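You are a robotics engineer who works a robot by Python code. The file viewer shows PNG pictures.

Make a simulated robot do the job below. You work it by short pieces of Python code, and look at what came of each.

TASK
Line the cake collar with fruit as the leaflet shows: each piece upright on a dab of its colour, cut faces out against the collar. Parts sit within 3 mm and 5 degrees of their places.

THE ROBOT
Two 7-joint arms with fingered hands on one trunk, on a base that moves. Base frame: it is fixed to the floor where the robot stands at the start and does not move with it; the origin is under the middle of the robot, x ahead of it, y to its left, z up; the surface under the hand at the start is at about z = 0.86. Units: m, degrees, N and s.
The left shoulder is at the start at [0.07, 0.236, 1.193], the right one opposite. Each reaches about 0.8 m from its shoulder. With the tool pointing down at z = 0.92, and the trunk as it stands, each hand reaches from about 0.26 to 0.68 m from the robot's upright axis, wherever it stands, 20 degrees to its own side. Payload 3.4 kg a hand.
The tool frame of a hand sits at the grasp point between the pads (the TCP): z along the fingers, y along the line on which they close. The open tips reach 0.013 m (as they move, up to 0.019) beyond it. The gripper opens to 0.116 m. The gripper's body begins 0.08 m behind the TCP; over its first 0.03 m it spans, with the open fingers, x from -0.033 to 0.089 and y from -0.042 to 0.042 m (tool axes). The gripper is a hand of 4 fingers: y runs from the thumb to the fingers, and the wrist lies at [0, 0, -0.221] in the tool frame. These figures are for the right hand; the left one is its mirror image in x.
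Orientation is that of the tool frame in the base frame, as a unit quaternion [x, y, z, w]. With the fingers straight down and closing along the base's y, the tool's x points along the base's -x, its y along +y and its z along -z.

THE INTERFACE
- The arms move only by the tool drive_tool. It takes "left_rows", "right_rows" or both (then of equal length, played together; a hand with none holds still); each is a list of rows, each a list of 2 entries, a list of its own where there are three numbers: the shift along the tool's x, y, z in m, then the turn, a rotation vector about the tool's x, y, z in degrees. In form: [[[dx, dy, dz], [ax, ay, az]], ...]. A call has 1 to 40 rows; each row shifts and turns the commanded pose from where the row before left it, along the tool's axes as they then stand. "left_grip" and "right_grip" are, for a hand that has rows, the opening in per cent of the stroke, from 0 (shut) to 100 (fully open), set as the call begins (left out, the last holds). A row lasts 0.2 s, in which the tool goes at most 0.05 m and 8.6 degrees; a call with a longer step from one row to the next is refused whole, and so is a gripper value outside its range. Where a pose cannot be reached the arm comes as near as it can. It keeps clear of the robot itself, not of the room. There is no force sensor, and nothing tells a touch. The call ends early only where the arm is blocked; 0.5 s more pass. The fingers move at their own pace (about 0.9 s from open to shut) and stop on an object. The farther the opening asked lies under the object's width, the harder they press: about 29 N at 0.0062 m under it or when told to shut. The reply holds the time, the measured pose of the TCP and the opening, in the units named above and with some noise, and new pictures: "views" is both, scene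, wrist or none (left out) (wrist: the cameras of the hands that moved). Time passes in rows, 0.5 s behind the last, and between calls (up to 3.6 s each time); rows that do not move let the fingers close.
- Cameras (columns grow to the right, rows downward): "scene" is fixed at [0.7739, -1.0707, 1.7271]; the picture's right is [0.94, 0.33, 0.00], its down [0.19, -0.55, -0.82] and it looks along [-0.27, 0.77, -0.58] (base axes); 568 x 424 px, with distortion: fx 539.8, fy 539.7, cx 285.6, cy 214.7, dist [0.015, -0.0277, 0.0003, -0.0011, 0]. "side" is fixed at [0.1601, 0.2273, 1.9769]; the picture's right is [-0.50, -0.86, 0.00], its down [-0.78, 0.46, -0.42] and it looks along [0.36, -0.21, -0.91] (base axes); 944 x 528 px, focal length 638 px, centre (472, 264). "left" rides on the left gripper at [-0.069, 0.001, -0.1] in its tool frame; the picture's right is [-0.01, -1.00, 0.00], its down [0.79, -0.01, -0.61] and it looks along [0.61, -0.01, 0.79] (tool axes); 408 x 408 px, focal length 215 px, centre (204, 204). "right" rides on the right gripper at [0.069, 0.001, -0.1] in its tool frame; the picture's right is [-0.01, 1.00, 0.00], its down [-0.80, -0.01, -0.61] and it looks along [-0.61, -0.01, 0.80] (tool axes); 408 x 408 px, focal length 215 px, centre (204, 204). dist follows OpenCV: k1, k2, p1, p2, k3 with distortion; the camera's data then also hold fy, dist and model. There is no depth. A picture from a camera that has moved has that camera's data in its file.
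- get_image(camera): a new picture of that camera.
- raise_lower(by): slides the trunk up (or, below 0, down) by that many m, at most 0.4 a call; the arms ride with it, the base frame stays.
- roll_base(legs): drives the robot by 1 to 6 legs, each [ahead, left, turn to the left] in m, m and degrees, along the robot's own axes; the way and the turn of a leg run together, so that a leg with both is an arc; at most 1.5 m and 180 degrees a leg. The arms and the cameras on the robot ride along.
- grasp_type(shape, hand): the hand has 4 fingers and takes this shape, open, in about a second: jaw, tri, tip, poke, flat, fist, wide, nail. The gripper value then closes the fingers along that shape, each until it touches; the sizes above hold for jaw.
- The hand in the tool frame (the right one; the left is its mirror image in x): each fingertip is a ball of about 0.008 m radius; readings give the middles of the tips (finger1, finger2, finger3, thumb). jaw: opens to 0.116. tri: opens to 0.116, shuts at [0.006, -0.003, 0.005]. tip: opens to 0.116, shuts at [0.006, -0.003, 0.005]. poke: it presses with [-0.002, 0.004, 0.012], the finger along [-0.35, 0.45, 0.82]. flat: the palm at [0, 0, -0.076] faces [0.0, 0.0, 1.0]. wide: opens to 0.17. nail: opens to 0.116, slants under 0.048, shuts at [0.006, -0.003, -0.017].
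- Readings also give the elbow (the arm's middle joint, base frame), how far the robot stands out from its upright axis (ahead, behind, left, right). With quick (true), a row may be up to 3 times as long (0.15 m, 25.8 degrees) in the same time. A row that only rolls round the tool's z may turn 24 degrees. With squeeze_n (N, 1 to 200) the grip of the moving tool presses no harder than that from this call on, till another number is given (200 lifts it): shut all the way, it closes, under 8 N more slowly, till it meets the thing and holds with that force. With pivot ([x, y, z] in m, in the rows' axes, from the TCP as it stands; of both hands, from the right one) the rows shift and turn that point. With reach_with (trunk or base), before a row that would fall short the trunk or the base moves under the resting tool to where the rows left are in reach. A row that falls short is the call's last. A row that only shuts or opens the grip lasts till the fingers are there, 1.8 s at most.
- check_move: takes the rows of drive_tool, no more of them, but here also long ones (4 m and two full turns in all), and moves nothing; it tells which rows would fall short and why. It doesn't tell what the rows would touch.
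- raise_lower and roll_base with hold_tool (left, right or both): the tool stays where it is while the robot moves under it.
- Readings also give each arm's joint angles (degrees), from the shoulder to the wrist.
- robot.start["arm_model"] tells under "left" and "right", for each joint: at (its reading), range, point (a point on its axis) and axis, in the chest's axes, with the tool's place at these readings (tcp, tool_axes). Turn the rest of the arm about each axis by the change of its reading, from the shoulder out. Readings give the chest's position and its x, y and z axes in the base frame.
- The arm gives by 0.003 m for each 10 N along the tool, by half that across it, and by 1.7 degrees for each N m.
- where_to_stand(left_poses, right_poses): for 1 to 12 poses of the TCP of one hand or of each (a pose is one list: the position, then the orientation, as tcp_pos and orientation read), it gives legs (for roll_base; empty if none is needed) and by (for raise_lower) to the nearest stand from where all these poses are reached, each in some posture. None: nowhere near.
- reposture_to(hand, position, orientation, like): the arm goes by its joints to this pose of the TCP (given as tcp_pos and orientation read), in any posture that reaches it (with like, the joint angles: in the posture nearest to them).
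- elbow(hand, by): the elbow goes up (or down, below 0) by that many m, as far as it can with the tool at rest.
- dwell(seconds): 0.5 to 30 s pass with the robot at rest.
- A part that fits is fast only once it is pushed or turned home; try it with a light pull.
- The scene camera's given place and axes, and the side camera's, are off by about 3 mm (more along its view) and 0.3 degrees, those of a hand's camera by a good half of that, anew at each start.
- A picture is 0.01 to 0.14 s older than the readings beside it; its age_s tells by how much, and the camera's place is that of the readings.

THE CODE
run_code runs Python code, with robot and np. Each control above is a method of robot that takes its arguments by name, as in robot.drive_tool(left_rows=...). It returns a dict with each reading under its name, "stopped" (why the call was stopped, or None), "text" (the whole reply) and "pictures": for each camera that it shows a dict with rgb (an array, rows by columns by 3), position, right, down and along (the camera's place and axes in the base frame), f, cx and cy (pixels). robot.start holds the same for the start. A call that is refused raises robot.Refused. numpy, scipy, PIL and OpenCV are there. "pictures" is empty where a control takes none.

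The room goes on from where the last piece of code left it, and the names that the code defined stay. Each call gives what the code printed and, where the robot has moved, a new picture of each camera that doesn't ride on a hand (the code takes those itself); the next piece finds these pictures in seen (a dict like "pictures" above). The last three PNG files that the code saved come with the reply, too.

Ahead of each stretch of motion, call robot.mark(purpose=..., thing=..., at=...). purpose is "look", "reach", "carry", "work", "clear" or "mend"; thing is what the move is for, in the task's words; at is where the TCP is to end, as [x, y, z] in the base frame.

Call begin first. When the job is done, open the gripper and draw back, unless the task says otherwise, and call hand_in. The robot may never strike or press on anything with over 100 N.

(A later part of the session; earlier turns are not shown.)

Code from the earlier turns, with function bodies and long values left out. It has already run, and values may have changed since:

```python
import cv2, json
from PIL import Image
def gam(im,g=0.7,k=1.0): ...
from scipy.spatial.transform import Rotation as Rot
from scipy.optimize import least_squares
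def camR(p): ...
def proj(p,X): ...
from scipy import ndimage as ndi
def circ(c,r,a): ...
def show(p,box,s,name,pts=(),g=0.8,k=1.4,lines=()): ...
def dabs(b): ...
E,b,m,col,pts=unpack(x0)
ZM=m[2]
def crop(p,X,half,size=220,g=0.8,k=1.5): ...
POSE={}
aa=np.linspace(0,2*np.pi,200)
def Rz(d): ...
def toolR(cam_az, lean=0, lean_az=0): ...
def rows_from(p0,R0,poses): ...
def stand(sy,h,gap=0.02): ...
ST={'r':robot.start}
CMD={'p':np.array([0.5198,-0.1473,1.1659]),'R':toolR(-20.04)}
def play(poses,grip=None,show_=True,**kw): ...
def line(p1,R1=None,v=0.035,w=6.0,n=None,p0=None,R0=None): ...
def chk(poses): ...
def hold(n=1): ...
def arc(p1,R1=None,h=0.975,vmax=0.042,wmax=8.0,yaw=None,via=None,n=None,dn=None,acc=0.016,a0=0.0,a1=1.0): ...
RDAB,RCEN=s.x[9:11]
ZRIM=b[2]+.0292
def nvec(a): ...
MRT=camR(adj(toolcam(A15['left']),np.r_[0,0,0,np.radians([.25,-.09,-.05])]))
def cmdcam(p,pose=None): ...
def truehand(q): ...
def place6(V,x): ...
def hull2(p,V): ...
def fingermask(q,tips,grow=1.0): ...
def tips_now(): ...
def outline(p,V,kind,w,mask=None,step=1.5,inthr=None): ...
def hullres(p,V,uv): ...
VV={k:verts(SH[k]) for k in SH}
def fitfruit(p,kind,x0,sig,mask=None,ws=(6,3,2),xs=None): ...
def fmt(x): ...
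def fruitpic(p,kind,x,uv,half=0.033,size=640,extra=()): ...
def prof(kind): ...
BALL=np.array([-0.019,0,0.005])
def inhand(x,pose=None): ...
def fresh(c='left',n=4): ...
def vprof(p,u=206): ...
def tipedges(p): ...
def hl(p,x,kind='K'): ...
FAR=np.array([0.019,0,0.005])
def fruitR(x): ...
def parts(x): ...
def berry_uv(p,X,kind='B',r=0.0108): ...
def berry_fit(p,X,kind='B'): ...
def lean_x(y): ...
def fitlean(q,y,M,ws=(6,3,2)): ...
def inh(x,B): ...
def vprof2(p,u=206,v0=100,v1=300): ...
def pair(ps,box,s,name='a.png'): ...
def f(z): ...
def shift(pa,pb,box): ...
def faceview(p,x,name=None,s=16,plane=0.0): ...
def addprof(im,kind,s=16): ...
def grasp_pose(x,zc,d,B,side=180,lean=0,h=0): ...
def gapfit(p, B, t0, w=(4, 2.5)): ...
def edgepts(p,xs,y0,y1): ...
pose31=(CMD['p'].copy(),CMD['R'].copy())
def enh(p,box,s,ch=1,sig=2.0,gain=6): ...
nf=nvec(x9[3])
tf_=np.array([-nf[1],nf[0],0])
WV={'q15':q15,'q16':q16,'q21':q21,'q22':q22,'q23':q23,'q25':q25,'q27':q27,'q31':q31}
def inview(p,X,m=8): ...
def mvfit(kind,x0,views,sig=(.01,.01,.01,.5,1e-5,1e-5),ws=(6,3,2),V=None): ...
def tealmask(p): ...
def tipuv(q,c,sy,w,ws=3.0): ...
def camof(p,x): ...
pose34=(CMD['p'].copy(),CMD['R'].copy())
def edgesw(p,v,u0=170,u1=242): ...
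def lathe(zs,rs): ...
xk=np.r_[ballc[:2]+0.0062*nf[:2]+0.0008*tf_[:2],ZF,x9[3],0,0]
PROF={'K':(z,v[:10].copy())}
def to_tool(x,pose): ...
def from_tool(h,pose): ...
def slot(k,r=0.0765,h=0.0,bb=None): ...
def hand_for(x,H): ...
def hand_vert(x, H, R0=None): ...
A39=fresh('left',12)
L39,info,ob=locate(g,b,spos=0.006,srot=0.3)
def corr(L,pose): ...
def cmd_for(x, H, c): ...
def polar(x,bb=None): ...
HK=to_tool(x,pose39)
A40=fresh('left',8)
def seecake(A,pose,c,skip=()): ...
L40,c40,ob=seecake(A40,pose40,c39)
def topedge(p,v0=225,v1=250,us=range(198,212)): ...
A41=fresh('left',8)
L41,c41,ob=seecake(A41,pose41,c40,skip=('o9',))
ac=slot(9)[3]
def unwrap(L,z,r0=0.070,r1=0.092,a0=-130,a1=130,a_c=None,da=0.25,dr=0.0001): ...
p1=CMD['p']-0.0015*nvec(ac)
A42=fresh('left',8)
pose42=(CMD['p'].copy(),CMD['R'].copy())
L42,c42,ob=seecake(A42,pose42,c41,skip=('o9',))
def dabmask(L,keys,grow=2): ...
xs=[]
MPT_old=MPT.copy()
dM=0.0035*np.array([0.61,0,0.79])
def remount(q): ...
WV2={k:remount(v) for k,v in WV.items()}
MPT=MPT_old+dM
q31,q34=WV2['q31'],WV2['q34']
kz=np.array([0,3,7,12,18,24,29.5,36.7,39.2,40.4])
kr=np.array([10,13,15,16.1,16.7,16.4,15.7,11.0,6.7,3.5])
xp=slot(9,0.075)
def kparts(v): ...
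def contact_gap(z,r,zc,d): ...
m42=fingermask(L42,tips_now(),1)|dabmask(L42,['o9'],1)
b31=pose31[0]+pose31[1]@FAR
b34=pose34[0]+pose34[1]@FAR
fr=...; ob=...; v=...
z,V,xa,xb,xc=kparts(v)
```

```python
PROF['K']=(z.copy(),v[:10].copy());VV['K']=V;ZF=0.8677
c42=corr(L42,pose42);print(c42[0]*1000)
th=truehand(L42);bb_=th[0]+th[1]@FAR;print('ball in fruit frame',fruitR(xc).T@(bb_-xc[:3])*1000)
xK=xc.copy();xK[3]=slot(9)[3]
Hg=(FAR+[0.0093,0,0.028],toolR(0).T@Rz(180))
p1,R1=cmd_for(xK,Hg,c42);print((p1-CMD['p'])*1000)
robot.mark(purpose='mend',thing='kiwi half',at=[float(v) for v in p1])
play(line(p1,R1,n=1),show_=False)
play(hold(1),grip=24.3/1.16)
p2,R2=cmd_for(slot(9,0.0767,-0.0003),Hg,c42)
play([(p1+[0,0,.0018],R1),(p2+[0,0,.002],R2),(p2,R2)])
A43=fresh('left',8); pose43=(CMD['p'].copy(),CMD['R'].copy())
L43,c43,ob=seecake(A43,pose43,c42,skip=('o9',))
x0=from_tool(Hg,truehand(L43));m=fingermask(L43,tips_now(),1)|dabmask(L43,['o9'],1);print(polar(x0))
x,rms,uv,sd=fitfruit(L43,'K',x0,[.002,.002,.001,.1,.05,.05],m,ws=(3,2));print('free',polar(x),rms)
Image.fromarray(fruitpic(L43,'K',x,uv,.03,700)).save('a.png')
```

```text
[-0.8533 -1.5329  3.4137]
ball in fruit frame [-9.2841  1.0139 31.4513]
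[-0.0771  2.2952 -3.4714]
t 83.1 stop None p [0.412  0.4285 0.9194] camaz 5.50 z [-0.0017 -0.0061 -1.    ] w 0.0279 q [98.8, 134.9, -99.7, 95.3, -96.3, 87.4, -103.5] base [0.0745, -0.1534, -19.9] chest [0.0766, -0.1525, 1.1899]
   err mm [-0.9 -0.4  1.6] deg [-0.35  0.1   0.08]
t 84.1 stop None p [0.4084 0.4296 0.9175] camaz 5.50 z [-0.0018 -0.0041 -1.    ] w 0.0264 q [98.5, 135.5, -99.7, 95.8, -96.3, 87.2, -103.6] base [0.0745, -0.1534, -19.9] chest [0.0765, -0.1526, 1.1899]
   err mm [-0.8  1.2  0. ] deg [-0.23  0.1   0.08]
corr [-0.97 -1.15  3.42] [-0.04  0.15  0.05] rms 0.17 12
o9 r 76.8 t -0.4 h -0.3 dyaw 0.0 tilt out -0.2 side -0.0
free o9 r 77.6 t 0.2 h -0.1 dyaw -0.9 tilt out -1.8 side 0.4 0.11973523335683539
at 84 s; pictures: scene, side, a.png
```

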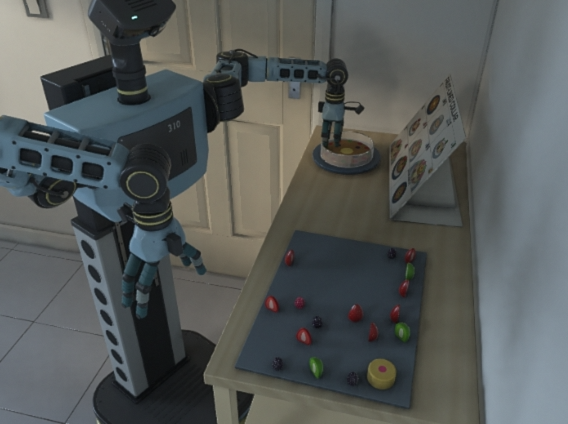

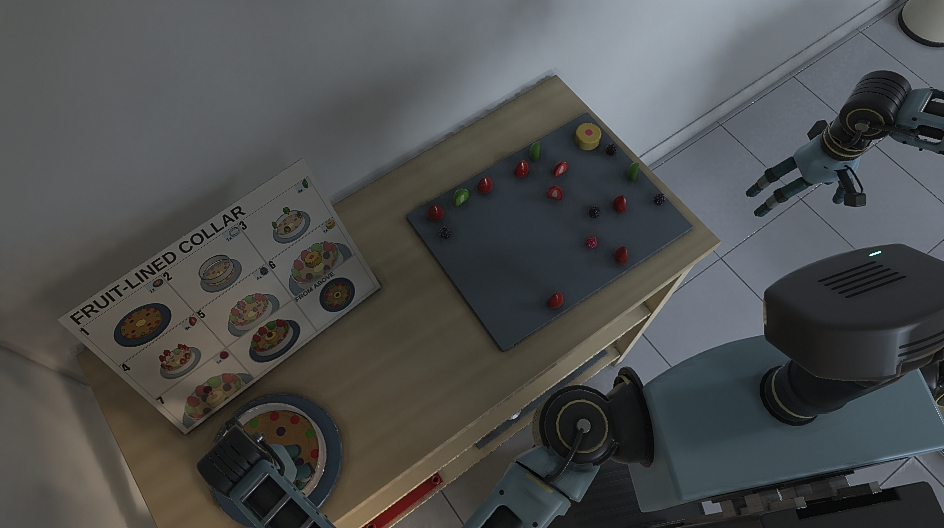

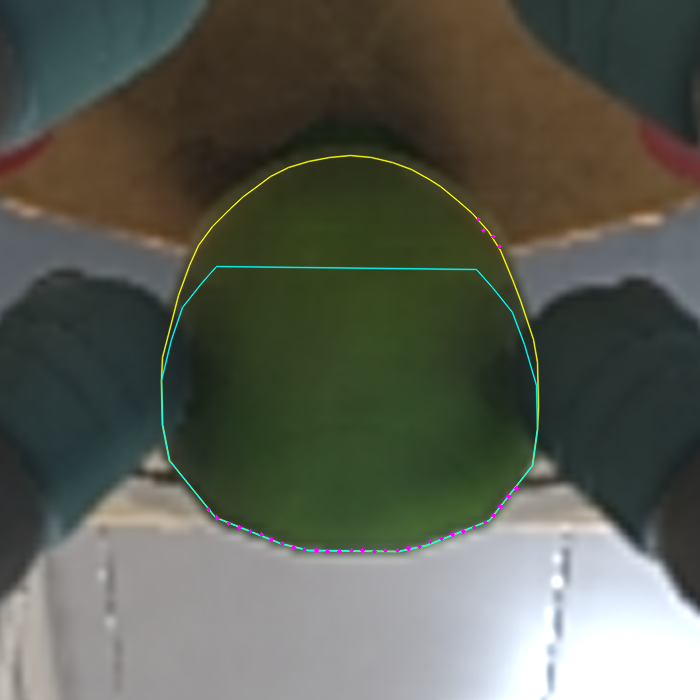

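```python
print(robot.start['arm_model']['left'])
print(pts)
def P7(p,R): return [float(v) for v in p]+[float(v) for v in Rot.from_matrix(R).as_quat()]
def gpose(x,zc=.028,d=.0093):
    a=np.degrees(x[3]);R=toolR(a+180);return x[:3]+[0,0,zc]-d*nvec(x[3])-R@FAR,R
FP={k:np.r_[POSE[k][0]+.002,POSE[k][1],ZF,POSE[k][2],0,0] for k in POSE}
ps_=[gpose(FP[k]) for k in ('K1','K2','S2')]+[gpose(slot(k)) for k in (0,3,5,8,10)]+[(np.array([.665,-.40,.885]),toolR(-40)),(np.array([.728,-.3885,.887]),toolR(-40,8,140))]
print(robot.where_to_stand(left_poses=[P7(*v) for v in ps_])['text'])
```

```text
{'at': [102.46, 41.44, -69.41, 103.41, -72.86, 115.18, -22.46], 'range': [[-66.0, 170.0], [-23.0, 147.0], [-147.0, 147.0], [2.0, 144.0], [-164.0, 164.0], [-115.0, 115.0], [-172.0, 172.0]], 'point': [[0.0672, 0.1694, 0.0002], [0.0672, 0.2363, 0.0002], [0.1272, 0.2906, 0.0136], [0.2824, 0.3972, 0.0586], [0.3397, 0.3298, 0.1078], [0.4107, 0.1573, 0.196], [0.4109, 0.1572, 0.1411]], 'axis': [[0.0, -1.0, 0.0002], [-0.218, 0.0002, 0.9759], [-0.7316, -0.6619, -0.1633], [0.4312, -0.2637, -0.8628], [-0.3439, 0.8361, -0.4274], [0.9242, 0.382, 0.0036], [-0.0042, 0.0006, 1.0]], 'slides': [False, False, False, False, False, False, False], 'tcp': [0.4116, 0.1571, -0.0254], 'tool_axes': [[-1.0, 0.0001, -0.0042], [0.0001, 1.0, -0.0006], [0.0042, -0.0006, -1.0]]}
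{'pink': array([ 0.7279, -0.3885,  0.8978]), 'rasp': array([ 0.5211, -0.2554,  0.8794]), 'B1': array([ 0.5744, -0.2987,  0.8793]), 'B2': array([ 0.6786, -0.4138,  0.8793]), 'B0': array([ 0.6831, -0.0208,  0.8793]), 'B3': array([ 0.5317, -0.4265,  0.8789])}
legs: [[-0.075, 0.15, 0.0], [0.0, 0.0, -60.0]]
by: -0.1
at 84 s; pictures: scene, side
```

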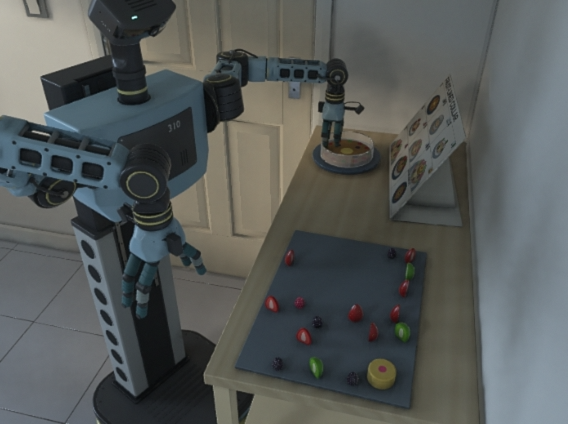

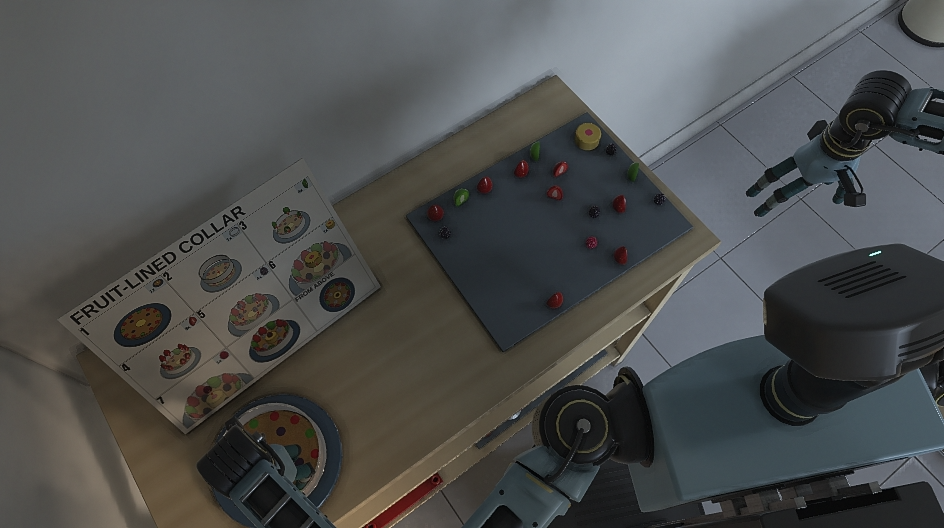

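```python
def emu2(st,poses):
    cur=ST['r']['robot x, y, heading'];Q=Rz(cur[2]-st[2])
    m=[(Q@(np.array(p)-[st[0],st[1],0])+[cur[0],cur[1],0],Q@R) for p,R in poses]
    t=robot.check_move(left_rows=rows_from(CMD['p'],CMD['R'],m))['text'].split('\nleft fingertips')[0]
    return t
def yawpath(p0,a0,p1,a1,n=None,lean=0,laz=0):
    n=n or int(max(1,np.ceil(abs(a1-a0)/60)));return [(np.array(p0)+(np.array(p1)-p0)*s,toolR(a0+(a1-a0)*s,lean*s,laz)) for s in np.arange(1,n+1)/n]
VIA=np.array([.55,.05,.985])
def trial(st,p,a,lean=0,laz=0):
    av=np.clip(a,0,120);P=[(np.array([.40,.35,.985]),toolR(5)),]+yawpath([.40,.35,.985],5,VIA,av)+yawpath(VIA,av,np.r_[p[:2],.975],a,lean=lean,laz=laz);P.append((p,P[-1][1]))
    t=emu2(st,P);return 'ok' if 'every row' in t else t[:150].replace('\n',' ')
def sl(k,side=180):
    x=slot(k);a=np.degrees(x[3])+side;a=(a+80)%360-80;return gpose(x)[0],a
def fg(k,side=180):
    x=FP[k];a=np.degrees(x[3])+side;a=(a+145)%360-145;return gpose(x)[0],a
for sy,h in [(-0.02,-28),(-0.03,-32),(-0.01,-36)]:
    st,sh=stand(sy,h);print('stand',st.round(3),sh.round(3))
    for nm,(p,a) in [('K1',fg('K1')),('K2',fg('K2')),('S2',fg('S2')),('S1',fg('S1')),('o0',sl(0)),('o3',sl(3)),('o5',sl(5)),('o6',sl(6,0)),('o7',sl(7)),('o8',sl(8)),('o10',sl(10)),('o11',sl(11)),('B2',(np.array([.667,-.399,.885]),-50)),('pine',(np.array([.728,-.3885,.887]),0))]:
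        print('   ',nm,round(a),round(np.linalg.norm(p[:2]-sh[:2]),3),trial(st,p,a))
```

```text
stand [  0.063  -0.196 -28.   ] [ 0.235 -0.02   0.   ]
    K1 57 0.579 left hand would fall short: row 2, 3, 4 (row 2: joint 2, 7 at its end (1 is at the shoulder); short by 0.324 m and 50.0 degrees; another posture of th
    K2 49 0.544 left hand would fall short: row 2, 3, 4 (row 2: joint 2, 7 at its end (1 is at the shoulder); short by 0.324 m and 43.0 degrees; another posture of th
    S2 184 0.514 left hand would fall short: row 2, 3, 4, 5, 6 (row 2: joint 2, 7 at its end (1 is at the shoulder); short by 0.153 m and 52.0 degrees; another posture
    S1 175 0.491 left hand would fall short: row 2, 3, 4, 5 (row 2: joint 2, 7 at its end (1 is at the shoulder); short by 0.153 m and 52.0 degrees; another posture of
    o0 95 0.462 left hand would fall short: row 2, 3, 4 (row 2: joint 2, 7 at its end (1 is at the shoulder); short by 0.153 m and 41.0 degrees; another posture of th
    o3 185 0.53 left hand would fall short: row 2, 3, 4, 5 (row 2: joint 2, 7 at its end (1 is at the shoulder); short by 0.153 m and 52.0 degrees; another posture of
    o5 245 0.551 left hand would fall short: row 2, 3, 4, 5 (row 2: joint 2, 7 at its end (1 is at the shoulder); short by 0.153 m and 52.0 degrees; another posture of
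    o6 95 0.545 left hand would fall short: row 2, 3, 4 (row 2: joint 2, 7 at its end (1 is at the shoulder); short by 0.153 m and 41.0 degrees; another posture of th
    o7 -55 0.527 left hand would fall short: row 1, 3, 4 (row 1: joint 2, 6 at its end (1 is at the shoulder); short by 0.012 m and 1.0 degrees; another posture of the
    o8 -25 0.504 left hand would fall short: row 1 (row 1: joint 2, 6 at its end (1 is at the shoulder); short by 0.012 m and 1.0 degrees; another posture of the arm r
    o10 35 0.461 left hand would fall short: row 2, 3 (row 2: joint 2, 7 at its end (1 is at the shoulder); short by 0.324 m and 29.0 degrees; another posture of the a
    o11 65 0.455 left hand would fall short: row 2, 3, 4 (row 2: joint 2, 7 at its end (1 is at the shoulder); short by 0.155 m and 28.0 degrees; another posture of th
    B2 -50 0.575 left hand would fall short: row 1 (row 1: joint 2, 6 at its end (1 is at the shoulder); short by 0.012 m and 1.0 degrees; another posture of the arm r
    pine 0 0.616 left hand would fall short: row 1, 3, 4 (row 1: joint 2, 6 at its end (1 is at the shoulder); short by 0.012 m and 1.0 degrees; no clear posture reach
stand [  0.061  -0.194 -32.   ] [ 0.244 -0.03   0.   ]
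    K1 57 0.566 left hand would fall short: row 2, 3, 4 (row 2: joint 2, 7 at its end (1 is at the shoulder); short by 0.296 m and 45.0 degrees; another posture of th
    K2 49 0.53 left hand would fall short: row 2, 3, 4 (row 2: joint 2, 7 at its end (1 is at the shoulder); short by 0.297 m and 39.0 degrees; another posture of th
    S2 184 0.502 left hand would fall short: row 2, 3, 4, 5, 6 (row 2: joint 2, 7 at its end (1 is at the shoulder); short by 0.116 m and 39.0 degrees; another posture
    S1 175 0.479 left hand would fall short: row 2, 3, 4, 5 (row 2: joint 2, 7 at its end (1 is at the shoulder); short by 0.116 m and 39.0 degrees; another posture of
    o0 95 0.467 left hand would fall short: row 2, 3, 4 (row 2: joint 2, 7 at its end (1 is at the shoulder); short by 0.122 m and 32.0 degrees; another posture of th
    o3 185 0.534 left hand would fall short: row 2, 3, 4, 5 (row 2: joint 2, 7 at its end (1 is at the shoulder); short by 0.116 m and 39.0 degrees; another posture of
    o5 245 0.556 left hand would fall short: row 2, 3, 4, 5 (row 2: joint 2, 7 at its end (1 is at the shoulder); short by 0.116 m and 39.0 degrees; another posture of
    o6 95 0.55 left hand would fall short: row 2, 3, 4 (row 2: joint 2, 7 at its end (1 is at the shoulder); short by 0.122 m and 32.0 degrees; another posture of th
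    o7 -55 0.533 left hand would fall short: row 2, 3, 4 (row 2: joint 2, 7 at its end (1 is at the shoulder); short by 0.303 m and 4.0 degrees; another posture of the
    o8 -25 0.51 left hand would fall short: row 2, 3 (row 2: joint 2, 7 at its end (1 is at the shoulder); short by 0.303 m and 4.0 degrees; another posture of the ar
    o10 35 0.467 left hand would fall short: row 2, 3 (row 2: joint 2, 7 at its end (1 is at the shoulder); short by 0.299 m and 27.0 degrees; another posture of the a
    o11 65 0.46 left hand would fall short: row 2, 3, 4 (row 2: joint 2, 7 at its end (1 is at the shoulder); short by 0.128 m and 23.0 degrees; another posture of th
    B2 -50 0.561 left hand would fall short: row 2, 3, 4 (row 2: joint 2, 7 at its end (1 is at the shoulder); short by 0.303 m and 4.0 degrees; another posture of the
    pine 0 0.602 left hand would fall short: row 2, 3, 4 (row 2: joint 2, 7 at its end (1 is at the shoulder); short by 0.303 m and 4.0 degrees; no clear posture reach
stand [  0.056  -0.16  -36.   ] [ 0.251 -0.01   0.   ]
    K1 57 0.568 left hand would fall short: row 2, 3, 4 (row 2: joint 2, 7 at its end (1 is at the shoulder); short by 0.313 m and 48.0 degrees; another posture of th
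    K2 49 0.54 left hand would fall short: row 2, 3, 4 (row 2: joint 2, 7 at its end (1 is at the shoulder); short by 0.319 m and 42.0 degrees; another posture of th
    S2 184 0.504 left hand would fall short: row 2, 3, 4, 5, 6 (row 2: joint 2, 7 at its end (1 is at the shoulder); short by 0.129 m and 44.0 degrees; another posture
    S1 175 0.478 left hand would fall short: row 2, 3, 4, 5 (row 2: joint 2, 7 at its end (1 is at the shoulder); short by 0.129 m and 44.0 degrees; another posture of
    o0 95 0.446 left hand would fall short: row 2, 3, 4 (row 2: joint 2, 7 at its end (1 is at the shoulder); short by 0.139 m and 37.0 degrees; another posture of th
    o3 185 0.513 left hand would fall short: row 2, 3, 4, 5 (row 2: joint 2, 7 at its end (1 is at the shoulder); short by 0.129 m and 44.0 degrees; another posture of
    o5 245 0.535 left hand would fall short: row 2, 3, 4, 5 (row 2: joint 2, 7 at its end (1 is at the shoulder); short by 0.129 m and 44.0 degrees; another posture of
    o6 95 0.529 left hand would fall short: row 2, 3, 4 (row 2: joint 2, 7 at its end (1 is at the shoulder); short by 0.139 m and 37.0 degrees; another posture of th
    o7 -55 0.512 left hand would fall short: row 2, 3, 4 (row 2: joint 2, 7 at its end (1 is at the shoulder); short by 0.325 m and 5.0 degrees; another posture of the
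    o8 -25 0.489 left hand would fall short: row 2, 3 (row 2: joint 2, 7 at its end (1 is at the shoulder); short by 0.325 m and 5.0 degrees; another posture of the ar
    o10 35 0.446 left hand would fall short: row 2, 3 (row 2: joint 2, 7 at its end (1 is at the shoulder); short by 0.32 m and 29.0 degrees; another posture of the ar
    o11 65 0.439 left hand would fall short: row 2, 3, 4 (row 2: joint 2, 7 at its end (1 is at the shoulder); short by 0.148 m and 27.0 degrees; another posture of th
    B2 -50 0.57 left hand would fall short: row 2, 3, 4 (row 2: joint 2, 7 at its end (1 is at the shoulder); short by 0.325 m and 5.0 degrees; another posture of the
    pine 0 0.609 left hand would fall short: row 2, 3, 4 (row 2: joint 2, 7 at its end (1 is at the shoulder); short by 0.325 m and 5.0 degrees; no clear posture reach
at 84 s; pictures: scene, side
```

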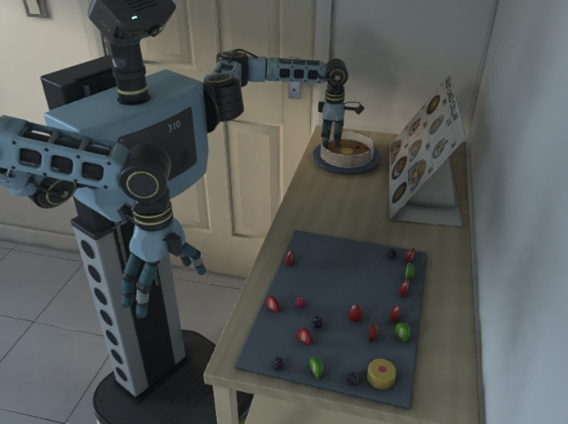

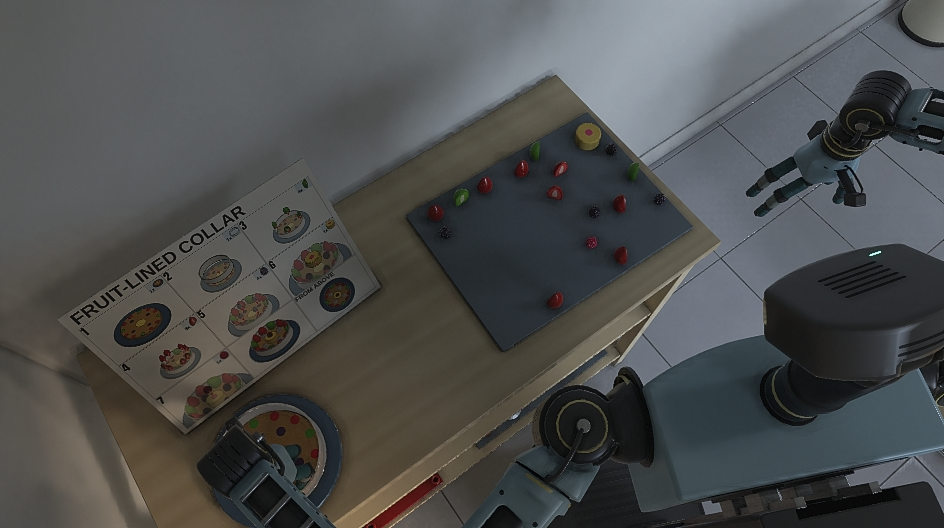

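```python
def camaz(R=None):
    R=CMD['R'] if R is None else R;y=R[:,1];return np.degrees(np.arctan2(y[1],y[0]))-90
AZ={'a':5.5}
def travel(p1,R1,az1,h=0.98,via=None,pre=(),vmax=0.045,wmax=8.3,hold0=2,hold1=1):
    """pre: first poses (e.g. a release); then an arc with the turn kept off the first and last rows."""
    keep=dict(CMD)
    if pre: CMD['p'],CMD['R']=pre[-1]
    try:
        for N in range(5,80):
            P=arc(p1,R1,h=h,yaw=az1-AZ['a'],via=via,n=N,a0=hold0/N,a1=1-hold1/N)
            Q=[(CMD['p'],CMD['R'])]+P
            st=max(np.linalg.norm(Q[i+1][0]-Q[i][0]) for i in range(N));an=max(np.degrees(Rot.from_matrix(Q[i][1].T@Q[i+1][1]).magnitude()) for i in range(N))
            if st<=vmax and an<=wmax: break
    finally: CMD.update(keep)
    return list(pre)+P
def run(P,az1,purpose,thing,grip=None,**kw):
    t=chk(P[:40])
    if 'every row' not in t: raise RuntimeError(t)
    robot.mark(purpose=purpose,thing=thing,at=[float(v) for v in P[-1][0]])
    for i in range(0,len(P),40): r=play(P[i:i+40],grip=None if grip is None else grip/1.16,**kw)
    AZ['a']=az1;return r
def Hgr(side,zc,d,lean=0):
    # fruit in the tool frame; side 180: camera behind the fruit (far pair), side 0: camera on the face side (near pair); lean: wrist toward the fruit's back
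    R=toolR(side,lean,180);B=FAR if side==180 else BALL
    return (B+R.T@np.array([d,0,-zc]),R.T)
def pose_for(x,H,c=None):
    x=np.array(x,float);R=fruitR(x)@H[1].T
    if c is None: return x[:3]-R@H[0],R
    dy=np.degrees(Rot.from_matrix(c[1]).as_rotvec()[2]);Rc=Rz(-dy)@R
    return x[:3]-c[1]@Rc@H[0]-c[0],Rc
print(Hgr(180,.028,.0093),Hg)
H=Hgr(0,.028,.0093)
p1,R1=pose_for(FP['K0']+[0,0,.035,0,0,0],H);print(p1,camaz(R1))
pre=[(CMD['p']-0.0015*nvec(ac),CMD['R'])]
P=travel(p1,R1,190,pre=pre);print(len(P));print(np.array([np.r_[p,camaz(R)] for p,R in P]).round(3));print(chk(P))
```

```text
(array([ 0.0283, -0.    ,  0.033 ]), array([[ 1., -0.,  0.],
       [-0., -1.,  0.],
       [ 0.,  0., -1.]])) (array([0.0283, 0.    , 0.033 ]), array([[ 1.,  0.,  0.],
       [ 0., -1.,  0.],
       [ 0.,  0., -1.]]))
[ 0.7579 -0.0817  0.9357] -170.10737171277486
28
[[   0.411    0.429    0.917    5.42 ]
 [   0.411    0.429    0.922    5.42 ]
 [   0.411    0.429    0.937    5.42 ]
 [   0.413    0.425    0.959    8.49 ]
 [   0.427    0.404    0.974   16.152]
 [   0.443    0.381    0.979   24.351]
 [   0.459    0.357    0.98    32.551]
 [   0.475    0.334    0.98    40.751]
 [   0.491    0.31     0.98    48.95 ]
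 [   0.508    0.286    0.98    57.15 ]
 [   0.524    0.262    0.98    65.35 ]
 [   0.54     0.239    0.98    73.549]
 [   0.556    0.215    0.98    81.749]
 [   0.572    0.191    0.98    89.949]
 [   0.588    0.167    0.98  -261.852]
 [   0.605    0.144    0.98  -253.652]
 [   0.621    0.12     0.98  -245.452]
 [   0.637    0.096    0.98  -237.253]
 [   0.653    0.072    0.98  -229.053]
 [   0.669    0.049    0.98  -220.853]
 [   0.685    0.025    0.98  -212.654]
 [   0.701    0.001    0.98  -204.454]
 [   0.718   -0.023    0.98  -196.254]
 [   0.734   -0.046    0.978 -188.055]
 [   0.749   -0.069    0.971 -179.855]
 [   0.758   -0.082    0.955 -172.521]
 [   0.758   -0.082    0.94  -170.107]
 [   0.758   -0.082    0.936 -170.107]]
every row is in reach
at 84 s; pictures: scene, side
```

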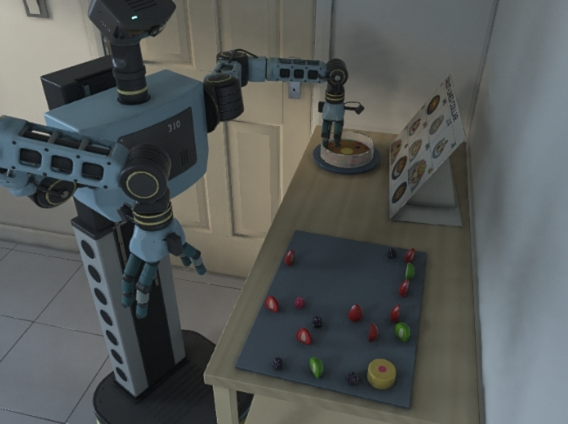

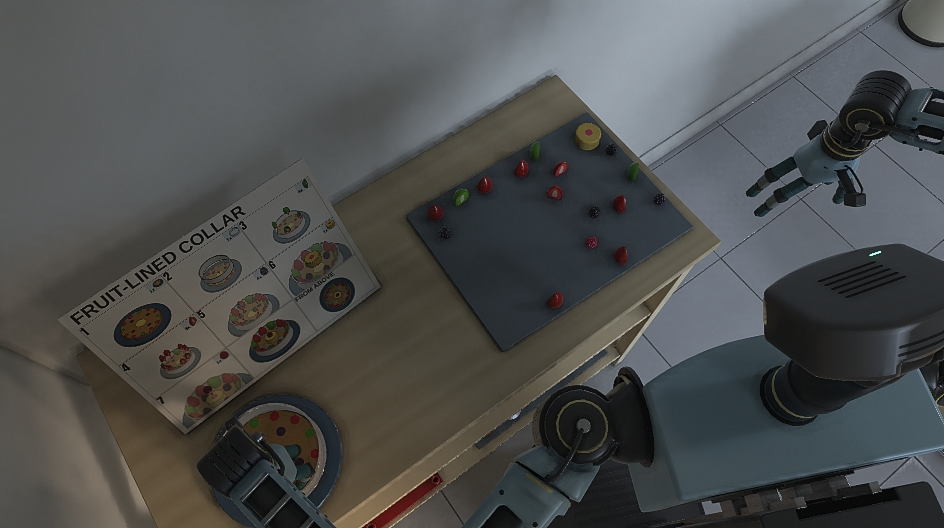

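```python
def release(k,thing,w=31,back=0.0015,up=0.026,side=0.0):
    n_=nvec(slot(k)[3]);t_=np.array([-n_[1],n_[0],0]);p0=CMD['p']-back*n_+side*t_;R=CMD['R']
    P=[(p0,R),(p0+[0,0,.003],R),(p0+[0,0,up*.55],R),(p0+[0,0,up],R)]
    run(P,AZ['a'],'clear',thing,grip=w)
def outline2(p,V,w,mask=None,step=1.2,minc=9):
    """edge = strongest colour step along the hull's normals (any background)"""
    H_,eq=hull2(p,V);Hc=np.r_[H_,H_[:1]];S_=np.r_[0,np.cumsum(np.linalg.norm(np.diff(Hc,axis=0),axis=1))]
    ss=np.arange(0,S_[-1],step);at=lambda s:np.c_[np.interp(s%S_[-1],S_,Hc[:,0]),np.interp(s%S_[-1],S_,Hc[:,1])]
    u=at(ss);t=at(ss+1)-at(ss-1);t/=np.linalg.norm(t,axis=1,keepdims=True);nn=np.c_[t[:,1],-t[:,0]];nn*=np.sign((nn*(u-H_.mean(0))).sum(1))[:,None]
    s=np.arange(-w,w+.01,.1);xx=u[:,0,None]+nn[:,0,None]*s;yy=u[:,1,None]+nn[:,1,None]*s
    img=ndi.gaussian_filter(p['f32'],(.5,.5,0));pr=np.stack([ndi.map_coordinates(img[...,j],[yy-.5,xx-.5],order=3,mode='nearest') for j in range(3)],-1)
    pr=ndi.uniform_filter1d(pr,3,axis=0,mode='wrap')
    g=np.linalg.norm(np.gradient(pr,s,axis=1),axis=2)/(pr.sum(2)+40)*100;k=g.argmax(1);ok=(k>1)&(k<len(s)-2)&(g.max(1)>minc/3)
    uv=u+nn*s[k][:,None];ok&=(uv.min(1)>2)&(uv.max(1)<406)
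    if mask is not None: ok&=~mask[np.int32(uv[:,1].clip(0,407)*2),np.int32(uv[:,0].clip(0,407)*2)]
    return uv[ok]
def fit2(p,kind,x0,sig,mask=None,ws=(3,2,1.5),xs=None):
    x0=np.array(x0,float);x=x0.copy() if xs is None else np.array(xs,float);sig=np.array(sig,float)
    for w in ws:
        uv=outline2(p,place6(VV[kind],x),w,mask)
        s=least_squares(lambda z:np.r_[hullres(p,place6(VV[kind],x0+z*sig),uv)/0.5,z],(x-x0)/sig,loss='cauchy');x=x0+s.x*sig
    return x,np.median(abs(s.fun[:-6]))*.5,uv
UP=[.003,.003,.0001,.1,.001,.001]
release(9,'kiwi half')
A44=fresh('left',8); pose44=(CMD['p'].copy(),CMD['R'].copy())
L44,c44,ob=seecake(A44,pose44,c43,skip=('o9',))
m=fingermask(L44,tips_now(),1)
x,rms,uv=fit2(L44,'K',slot(9,.0764),UP,m|dabmask(L44,['o9'],0.5) if False else m);print('upright',polar(x),rms)
x2,rms,uv2=fit2(L44,'K',x,[.003,.003,.0005,.1,.1,.1],m);print('free',polar(x2),rms)
Image.fromarray(np.hstack([fruitpic(L44,'K',x,uv,.03,700),crop(L44,x[:3]+[0,0,.02]-.006*nvec(x[3]),.03,700,k=2)[0]])).save('a.png')
```

```text
t 85.3 stop None p [0.4104 0.4284 0.9452] camaz 5.50 z [-0.0018 -0.0041 -1.    ] w 0.0319 q [98.8, 135.5, -95.5, 96.3, -96.0, 91.5, -103.5] base [0.0745, -0.1534, -19.9] chest [0.0757, -0.1515, 1.1923]
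   err mm [-0.3 -0.1  1.7] deg [-0.23  0.1   0.08]
corr [-1.18 -1.3   3.81] [-0.03  0.16  0.03] rms 0.16 11
upright o9 r 74.3 t -0.5 h 0.0 dyaw 0.2 tilt out 0.0 side 0.0 0.31081449690861973
free o9 r 74.1 t -1.0 h -0.2 dyaw 0.7 tilt out 0.6 side 1.5 0.3710110139848837
at 85 s; pictures: scene, side, a.png
```

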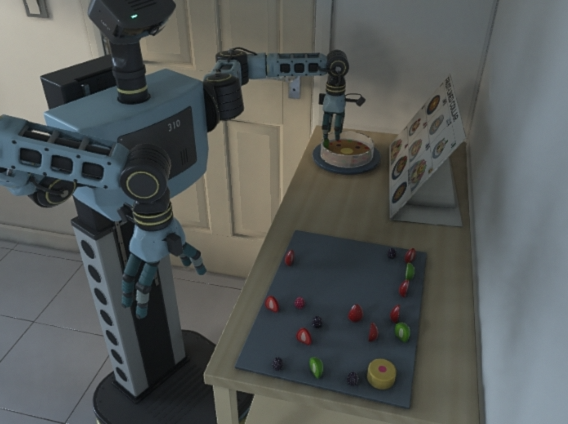

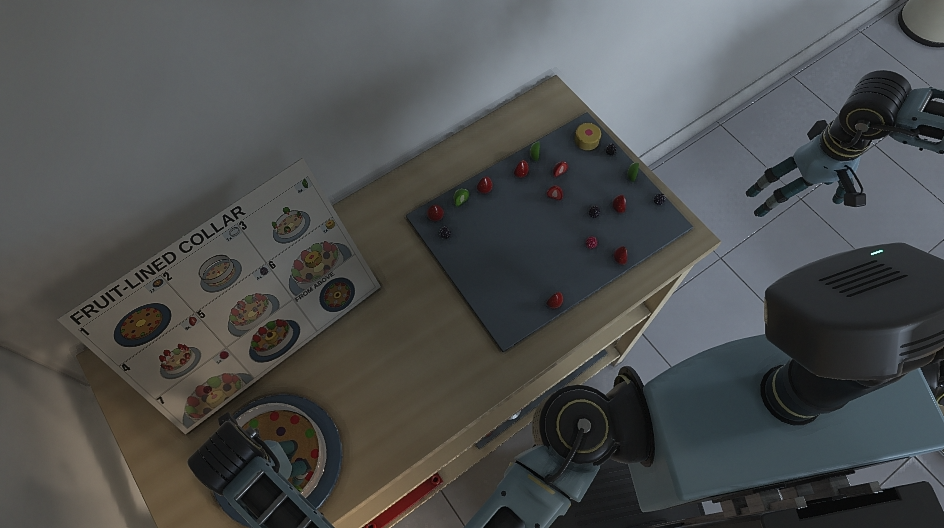

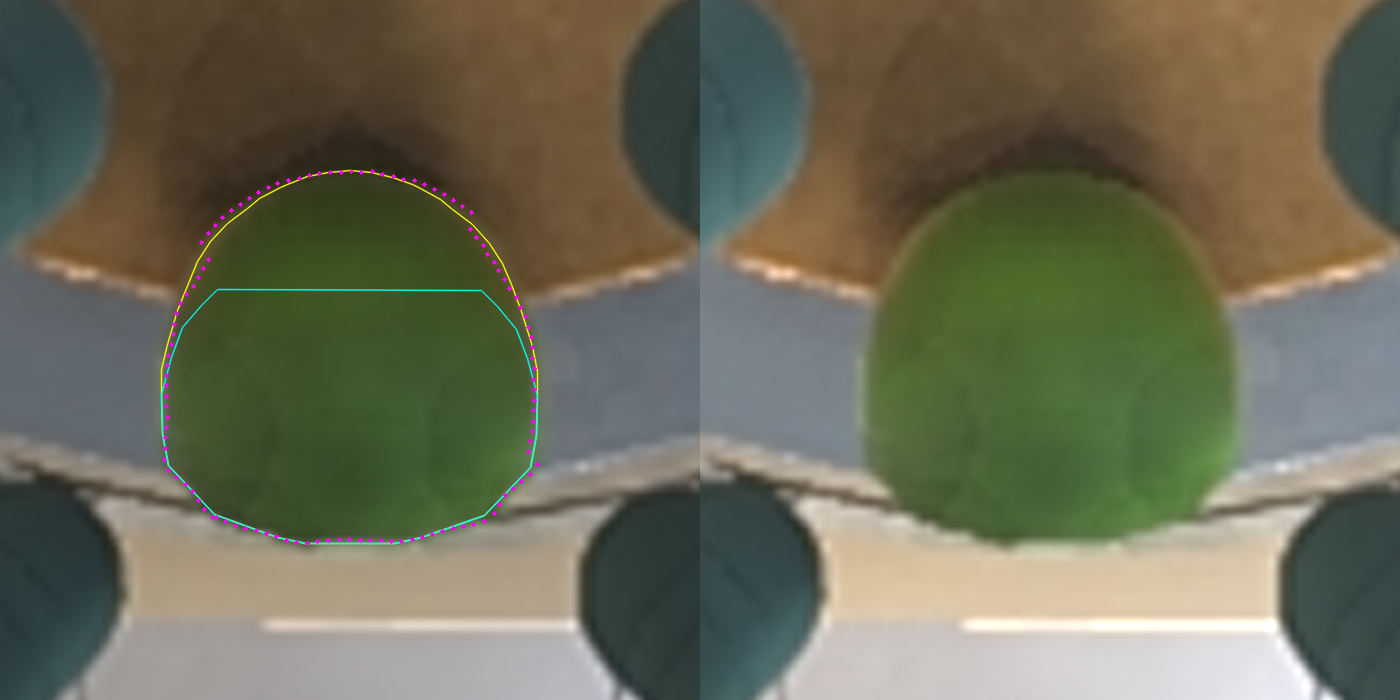

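```python
xK=x.copy();xK[3]=slot(9)[3]
H=Hgr(180,.0275,.0097)
p1,R1=pose_for(xK,H,c44)
run(line(p1,R1,n=3),5.5,'mend','kiwi half',grip=35)
def look(c,skip=(),n=6):
    A=fresh('left',n);pose=(CMD['p'].copy(),CMD['R'].copy());L,c2,ob=seecake(A,pose,c,skip=skip);return L,c2
La,ca=look(c44,('o9',));ma=fingermask(La,tips_now(),1)
play(hold(1),grip=24/1.16)
Lb,cb=look(ca,('o9',));mb=fingermask(Lb,tips_now(),1)
p2,R2=pose_for(slot(9,0.0772,-0.0008),H,cb);p1=CMD['p'].copy()
run([(p1+[0,0,.0015],R1),(p2+[0,0,.002],R2),(p2,R2)],5.5,'mend','kiwi half')
Lc,cc=look(cb,('o9',));mc=fingermask(Lc,tips_now(),1)
ims=[]
for L,m in ((La,ma),(Lb,mb),(Lc,mc)):
    x0=from_tool(H,truehand(L));x,rms,uv=fit2(L,'K',x0,[.002,.002,.001,.1,.05,.05],m);print(polar(x0),'->',polar(x),round(rms,2))
    im,tf=crop(L,slot(9)[:3]+[0,0,.02]-.006*nvec(ac),.028,520,k=2);im=im.copy()
    for u in tf(uv): cv2.circle(im,(int(u[0]),int(u[1])),1,(255,0,255),-1)
    ims.append(im)
Image.fromarray(np.hstack(ims)).save('a.png')
```

```text
t 86.4 stop None p [0.4113 0.4295 0.9177] camaz 5.50 z [-0.0037 -0.0062 -1.    ] w 0.0356 q [99.2, 135.1, -100.2, 95.3, -96.6, 87.3, -103.6] base [0.0745, -0.1534, -19.9] chest [0.0758, -0.1514, 1.1923]
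   err mm [-1.   0.6  0.9] deg [-0.36  0.22  0.08]
corr [-1.72 -1.38  3.63] [-0.07  0.21  0.04] rms 0.19 13
t 87.6 stop None p [0.4113 0.4296 0.9178] camaz 5.50 z [-0.0017 -0.0061 -1.    ] w 0.0247 q [99.2, 135.1, -100.2, 95.3, -96.6, 87.2, -103.6] base [0.0745, -0.1534, -19.9] chest [0.0758, -0.1514, 1.1923]
   err mm [-1.   0.7  1. ] deg [-0.35  0.11  0.08]
corr [-1.67 -1.31  3.72] [-0.09  0.19  0.05] rms 0.18 13
t 88.9 stop None p [0.409  0.4287 0.9177] camaz 5.50 z [-0.0038 -0.0042 -1.    ] w 0.0245 q [99.0, 135.4, -100.2, 95.7, -96.6, 87.1, -103.5] base [0.0745, -0.1534, -19.9] chest [0.0756, -0.1516, 1.1924]
   err mm [-1.   0.5  1.6] deg [-0.24  0.22  0.1 ]
corr [-0.98 -1.21  4.01] [-0.05  0.18  0.07] rms 0.17 13
o9 r 74.8 t -0.5 h -0.2 dyaw 0.0 tilt out -0.2 side -0.1 -> o9 r 73.6 t -0.8 h 0.4 dyaw 1.0 tilt out 0.6 side 1.0 0.21
o9 r 74.8 t -0.5 h -0.1 dyaw 0.0 tilt out -0.2 side -0.1 -> o9 r 73.3 t -0.1 h 1.4 dyaw 0.5 tilt out -0.2 side 0.2 0.19
o9 r 76.5 t -0.1 h -0.5 dyaw 0.0 tilt out -0.2 side -0.0 -> o9 r 75.4 t -0.8 h 1.6 dyaw 0.5 tilt out -0.8 side 0.3 0.19
at 89 s; pictures: scene, side, a.png
```

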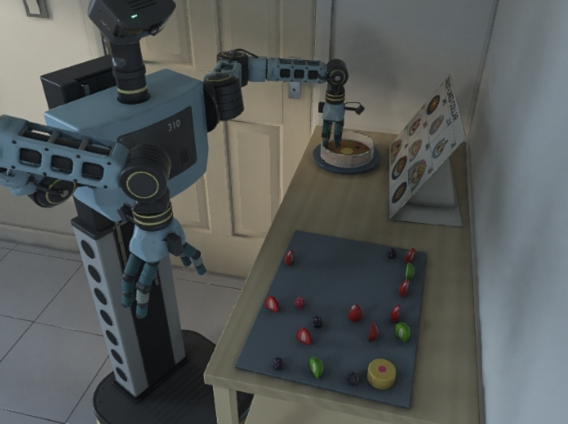

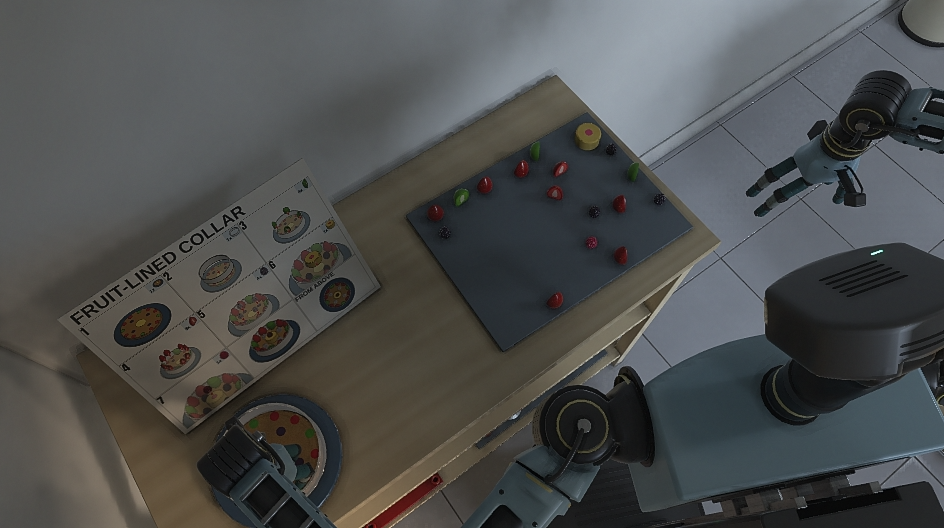

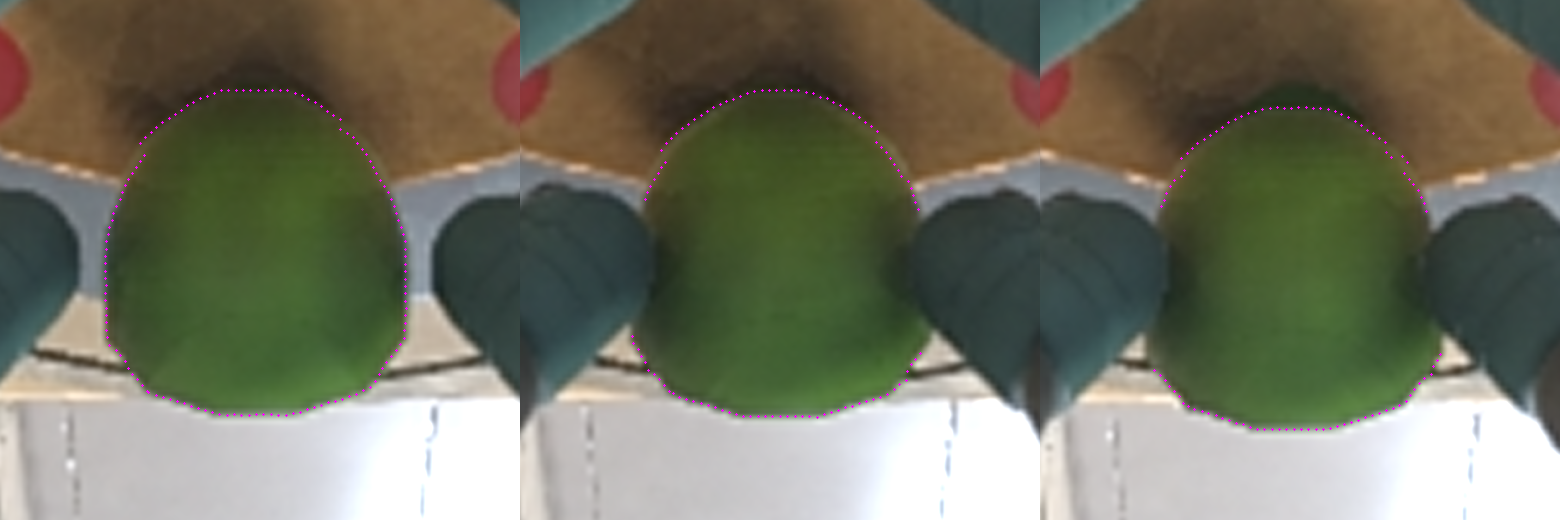

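```python
robot.mark(purpose='clear',thing='kiwi half',at=[float(v) for v in CMD['p']])
play(hold(1),grip=30/1.16)
Ld,cd=look(cc,('o9',));md=fingermask(Ld,tips_now(),1)
ims=[]
for L,m in ((La,ma),(Lc,mc),(Ld,md)):
    x,rms,uv=fit2(L,'K',slot(9,.0755),UP,m);print(polar(x),round(rms,2))
    im,tf=crop(L,slot(9)[:3]+[0,0,.02]-.006*nvec(ac),.028,520,k=2);im=im.copy()
    for u in tf(uv): cv2.circle(im,(int(u[0]),int(u[1])),1,(255,0,255),-1)
    ims.append(im)
Image.fromarray(np.hstack(ims)).save('a.png')
```

```text
t 89.5 stop None p [0.4093 0.4286 0.9177] camaz 5.50 z [-0.0037 -0.0062 -1.    ] w 0.0299 q [99.0, 135.4, -100.3, 95.7, -96.6, 87.0, -103.5] base [0.0745, -0.1534, -19.9] chest [0.0758, -0.1514, 1.1923]
   err mm [-0.7  0.4  1.6] deg [-0.35  0.21  0.1 ]
corr [-0.73 -1.33  3.47] [-0.06  0.17  0.06] rms 0.19 13
o9 r 73.6 t -0.5 h 0.8 dyaw 0.3 tilt out 0.0 side 0.0 0.2
o9 r 75.7 t -0.7 h 0.8 dyaw 0.0 tilt out -0.0 side 0.0 0.18
o9 r 75.3 t 0.3 h 1.3 dyaw 0.3 tilt out 0.0 side 0.0 0.19
at 90 s; pictures: scene, side, a.png
```

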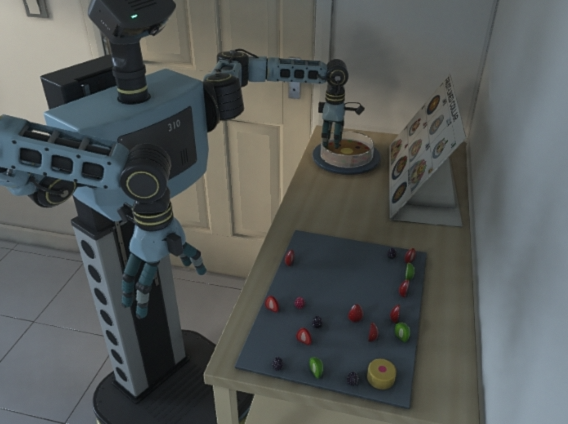

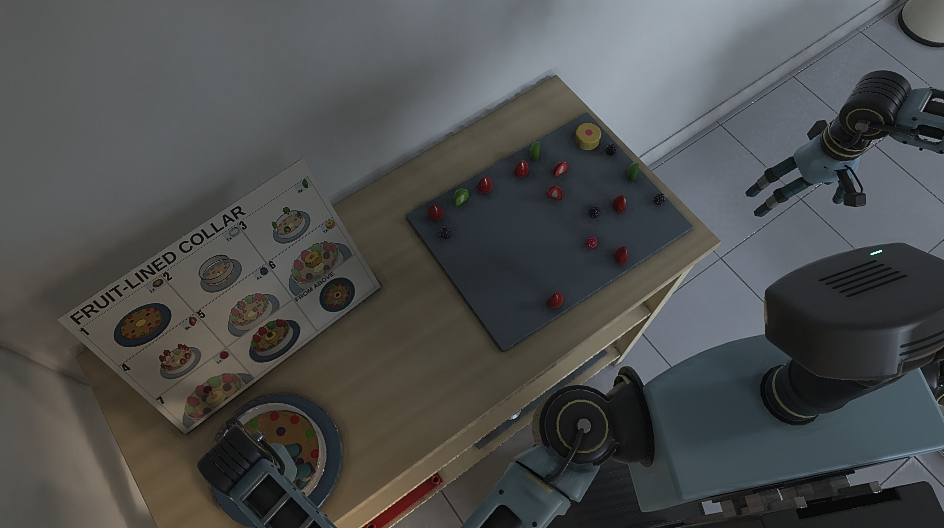

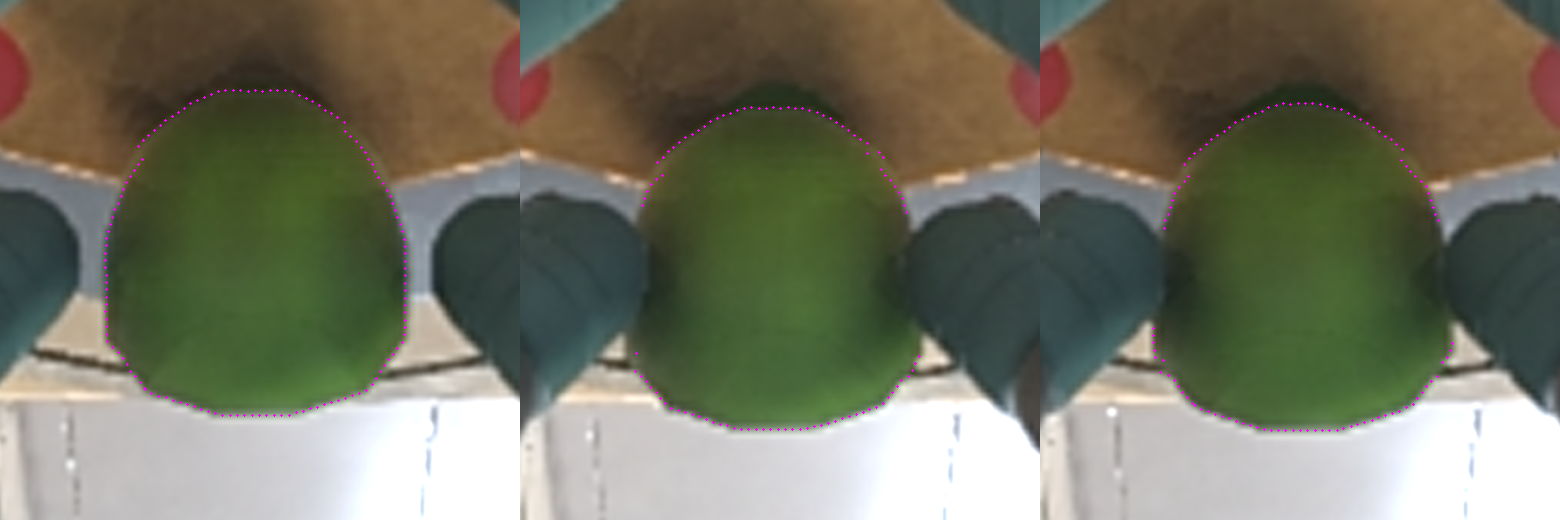

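```python
def fit2(p,kind,x0,sig,mask=None,ws=(3,2,1.5),xs=None):
    x0=np.array(x0,float);x=x0.copy() if xs is None else np.array(xs,float);sig=np.array(sig,float)
    rob=lambda r:np.sign(r)*np.sqrt(np.log1p(r*r))
    for w in ws:
        uv=outline2(p,place6(VV[kind],x),w,mask)
        s=least_squares(lambda z:np.r_[rob(hullres(p,place6(VV[kind],x0+z*sig),uv)/0.5)*.5,z],(x-x0)/sig);x=x0+s.x*sig
    return x,np.median(abs(hullres(p,place6(VV[kind],x),uv))),uv
x,rms,uv=fit2(Ld,'K',slot(9,.0755),UP,md);print(polar(x),round(rms,2));PLACED={9:('K',x)};CC=cd
H=Hgr(0,.0275,.0095)
p1,R1=pose_for(FP['K0']+[0,0,.033,0,0,0],H)
P=travel(p1,R1,190)
run(P,190,'reach','kiwi half')
A=fresh('left',6);q=cmdcam(A);m=fingermask(q,tips_now(),1)
x,rms,uv,sd=fitfruit(q,'K',FP['K0'],[.01,.01,.0001,.3,.001,.001],m,ws=(7,4,2));print(fmt(FP['K0']),'->',fmt(x),rms)
x2,rms2,uv2=fit2(q,'K',x,UP,m);print(fmt(x2),rms2)
Image.fromarray(np.hstack([fruitpic(q,'K',x2,uv2,.028,612),show(q,(0,0,408,408),1.5,None)])).save('a.png')
```

```text
o9 r 76.4 t 0.2 h 0.0 dyaw 0.6 tilt out 0.0 side -0.0 0.3
t 96.0 stop None p [ 0.7564 -0.0826  0.9326] camaz -170.60 z [-0.0063  0.0035 -1.    ] w 0.0307 q [90.3, 32.0, -99.3, 48.7, -83.7, 83.4, 135.8] base [0.0745, -0.1534, -19.9] chest [0.0779, -0.154, 1.1928]
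   err mm [-1.7 -1.  -0.6] deg [ 0.2   0.36 -0.49]
[730.  -86.5 867.7] yaw 189.9 tilt [0. 0.] -> [732.1 -85.3 867.8] yaw 190.4 tilt [-0.  0.] 0.4258334113753446
[733.4 -85.3 867.8] yaw 185.1 tilt [-0.  0.] 0.2625416540429484
at 96 s; pictures: scene, side, a.png
```

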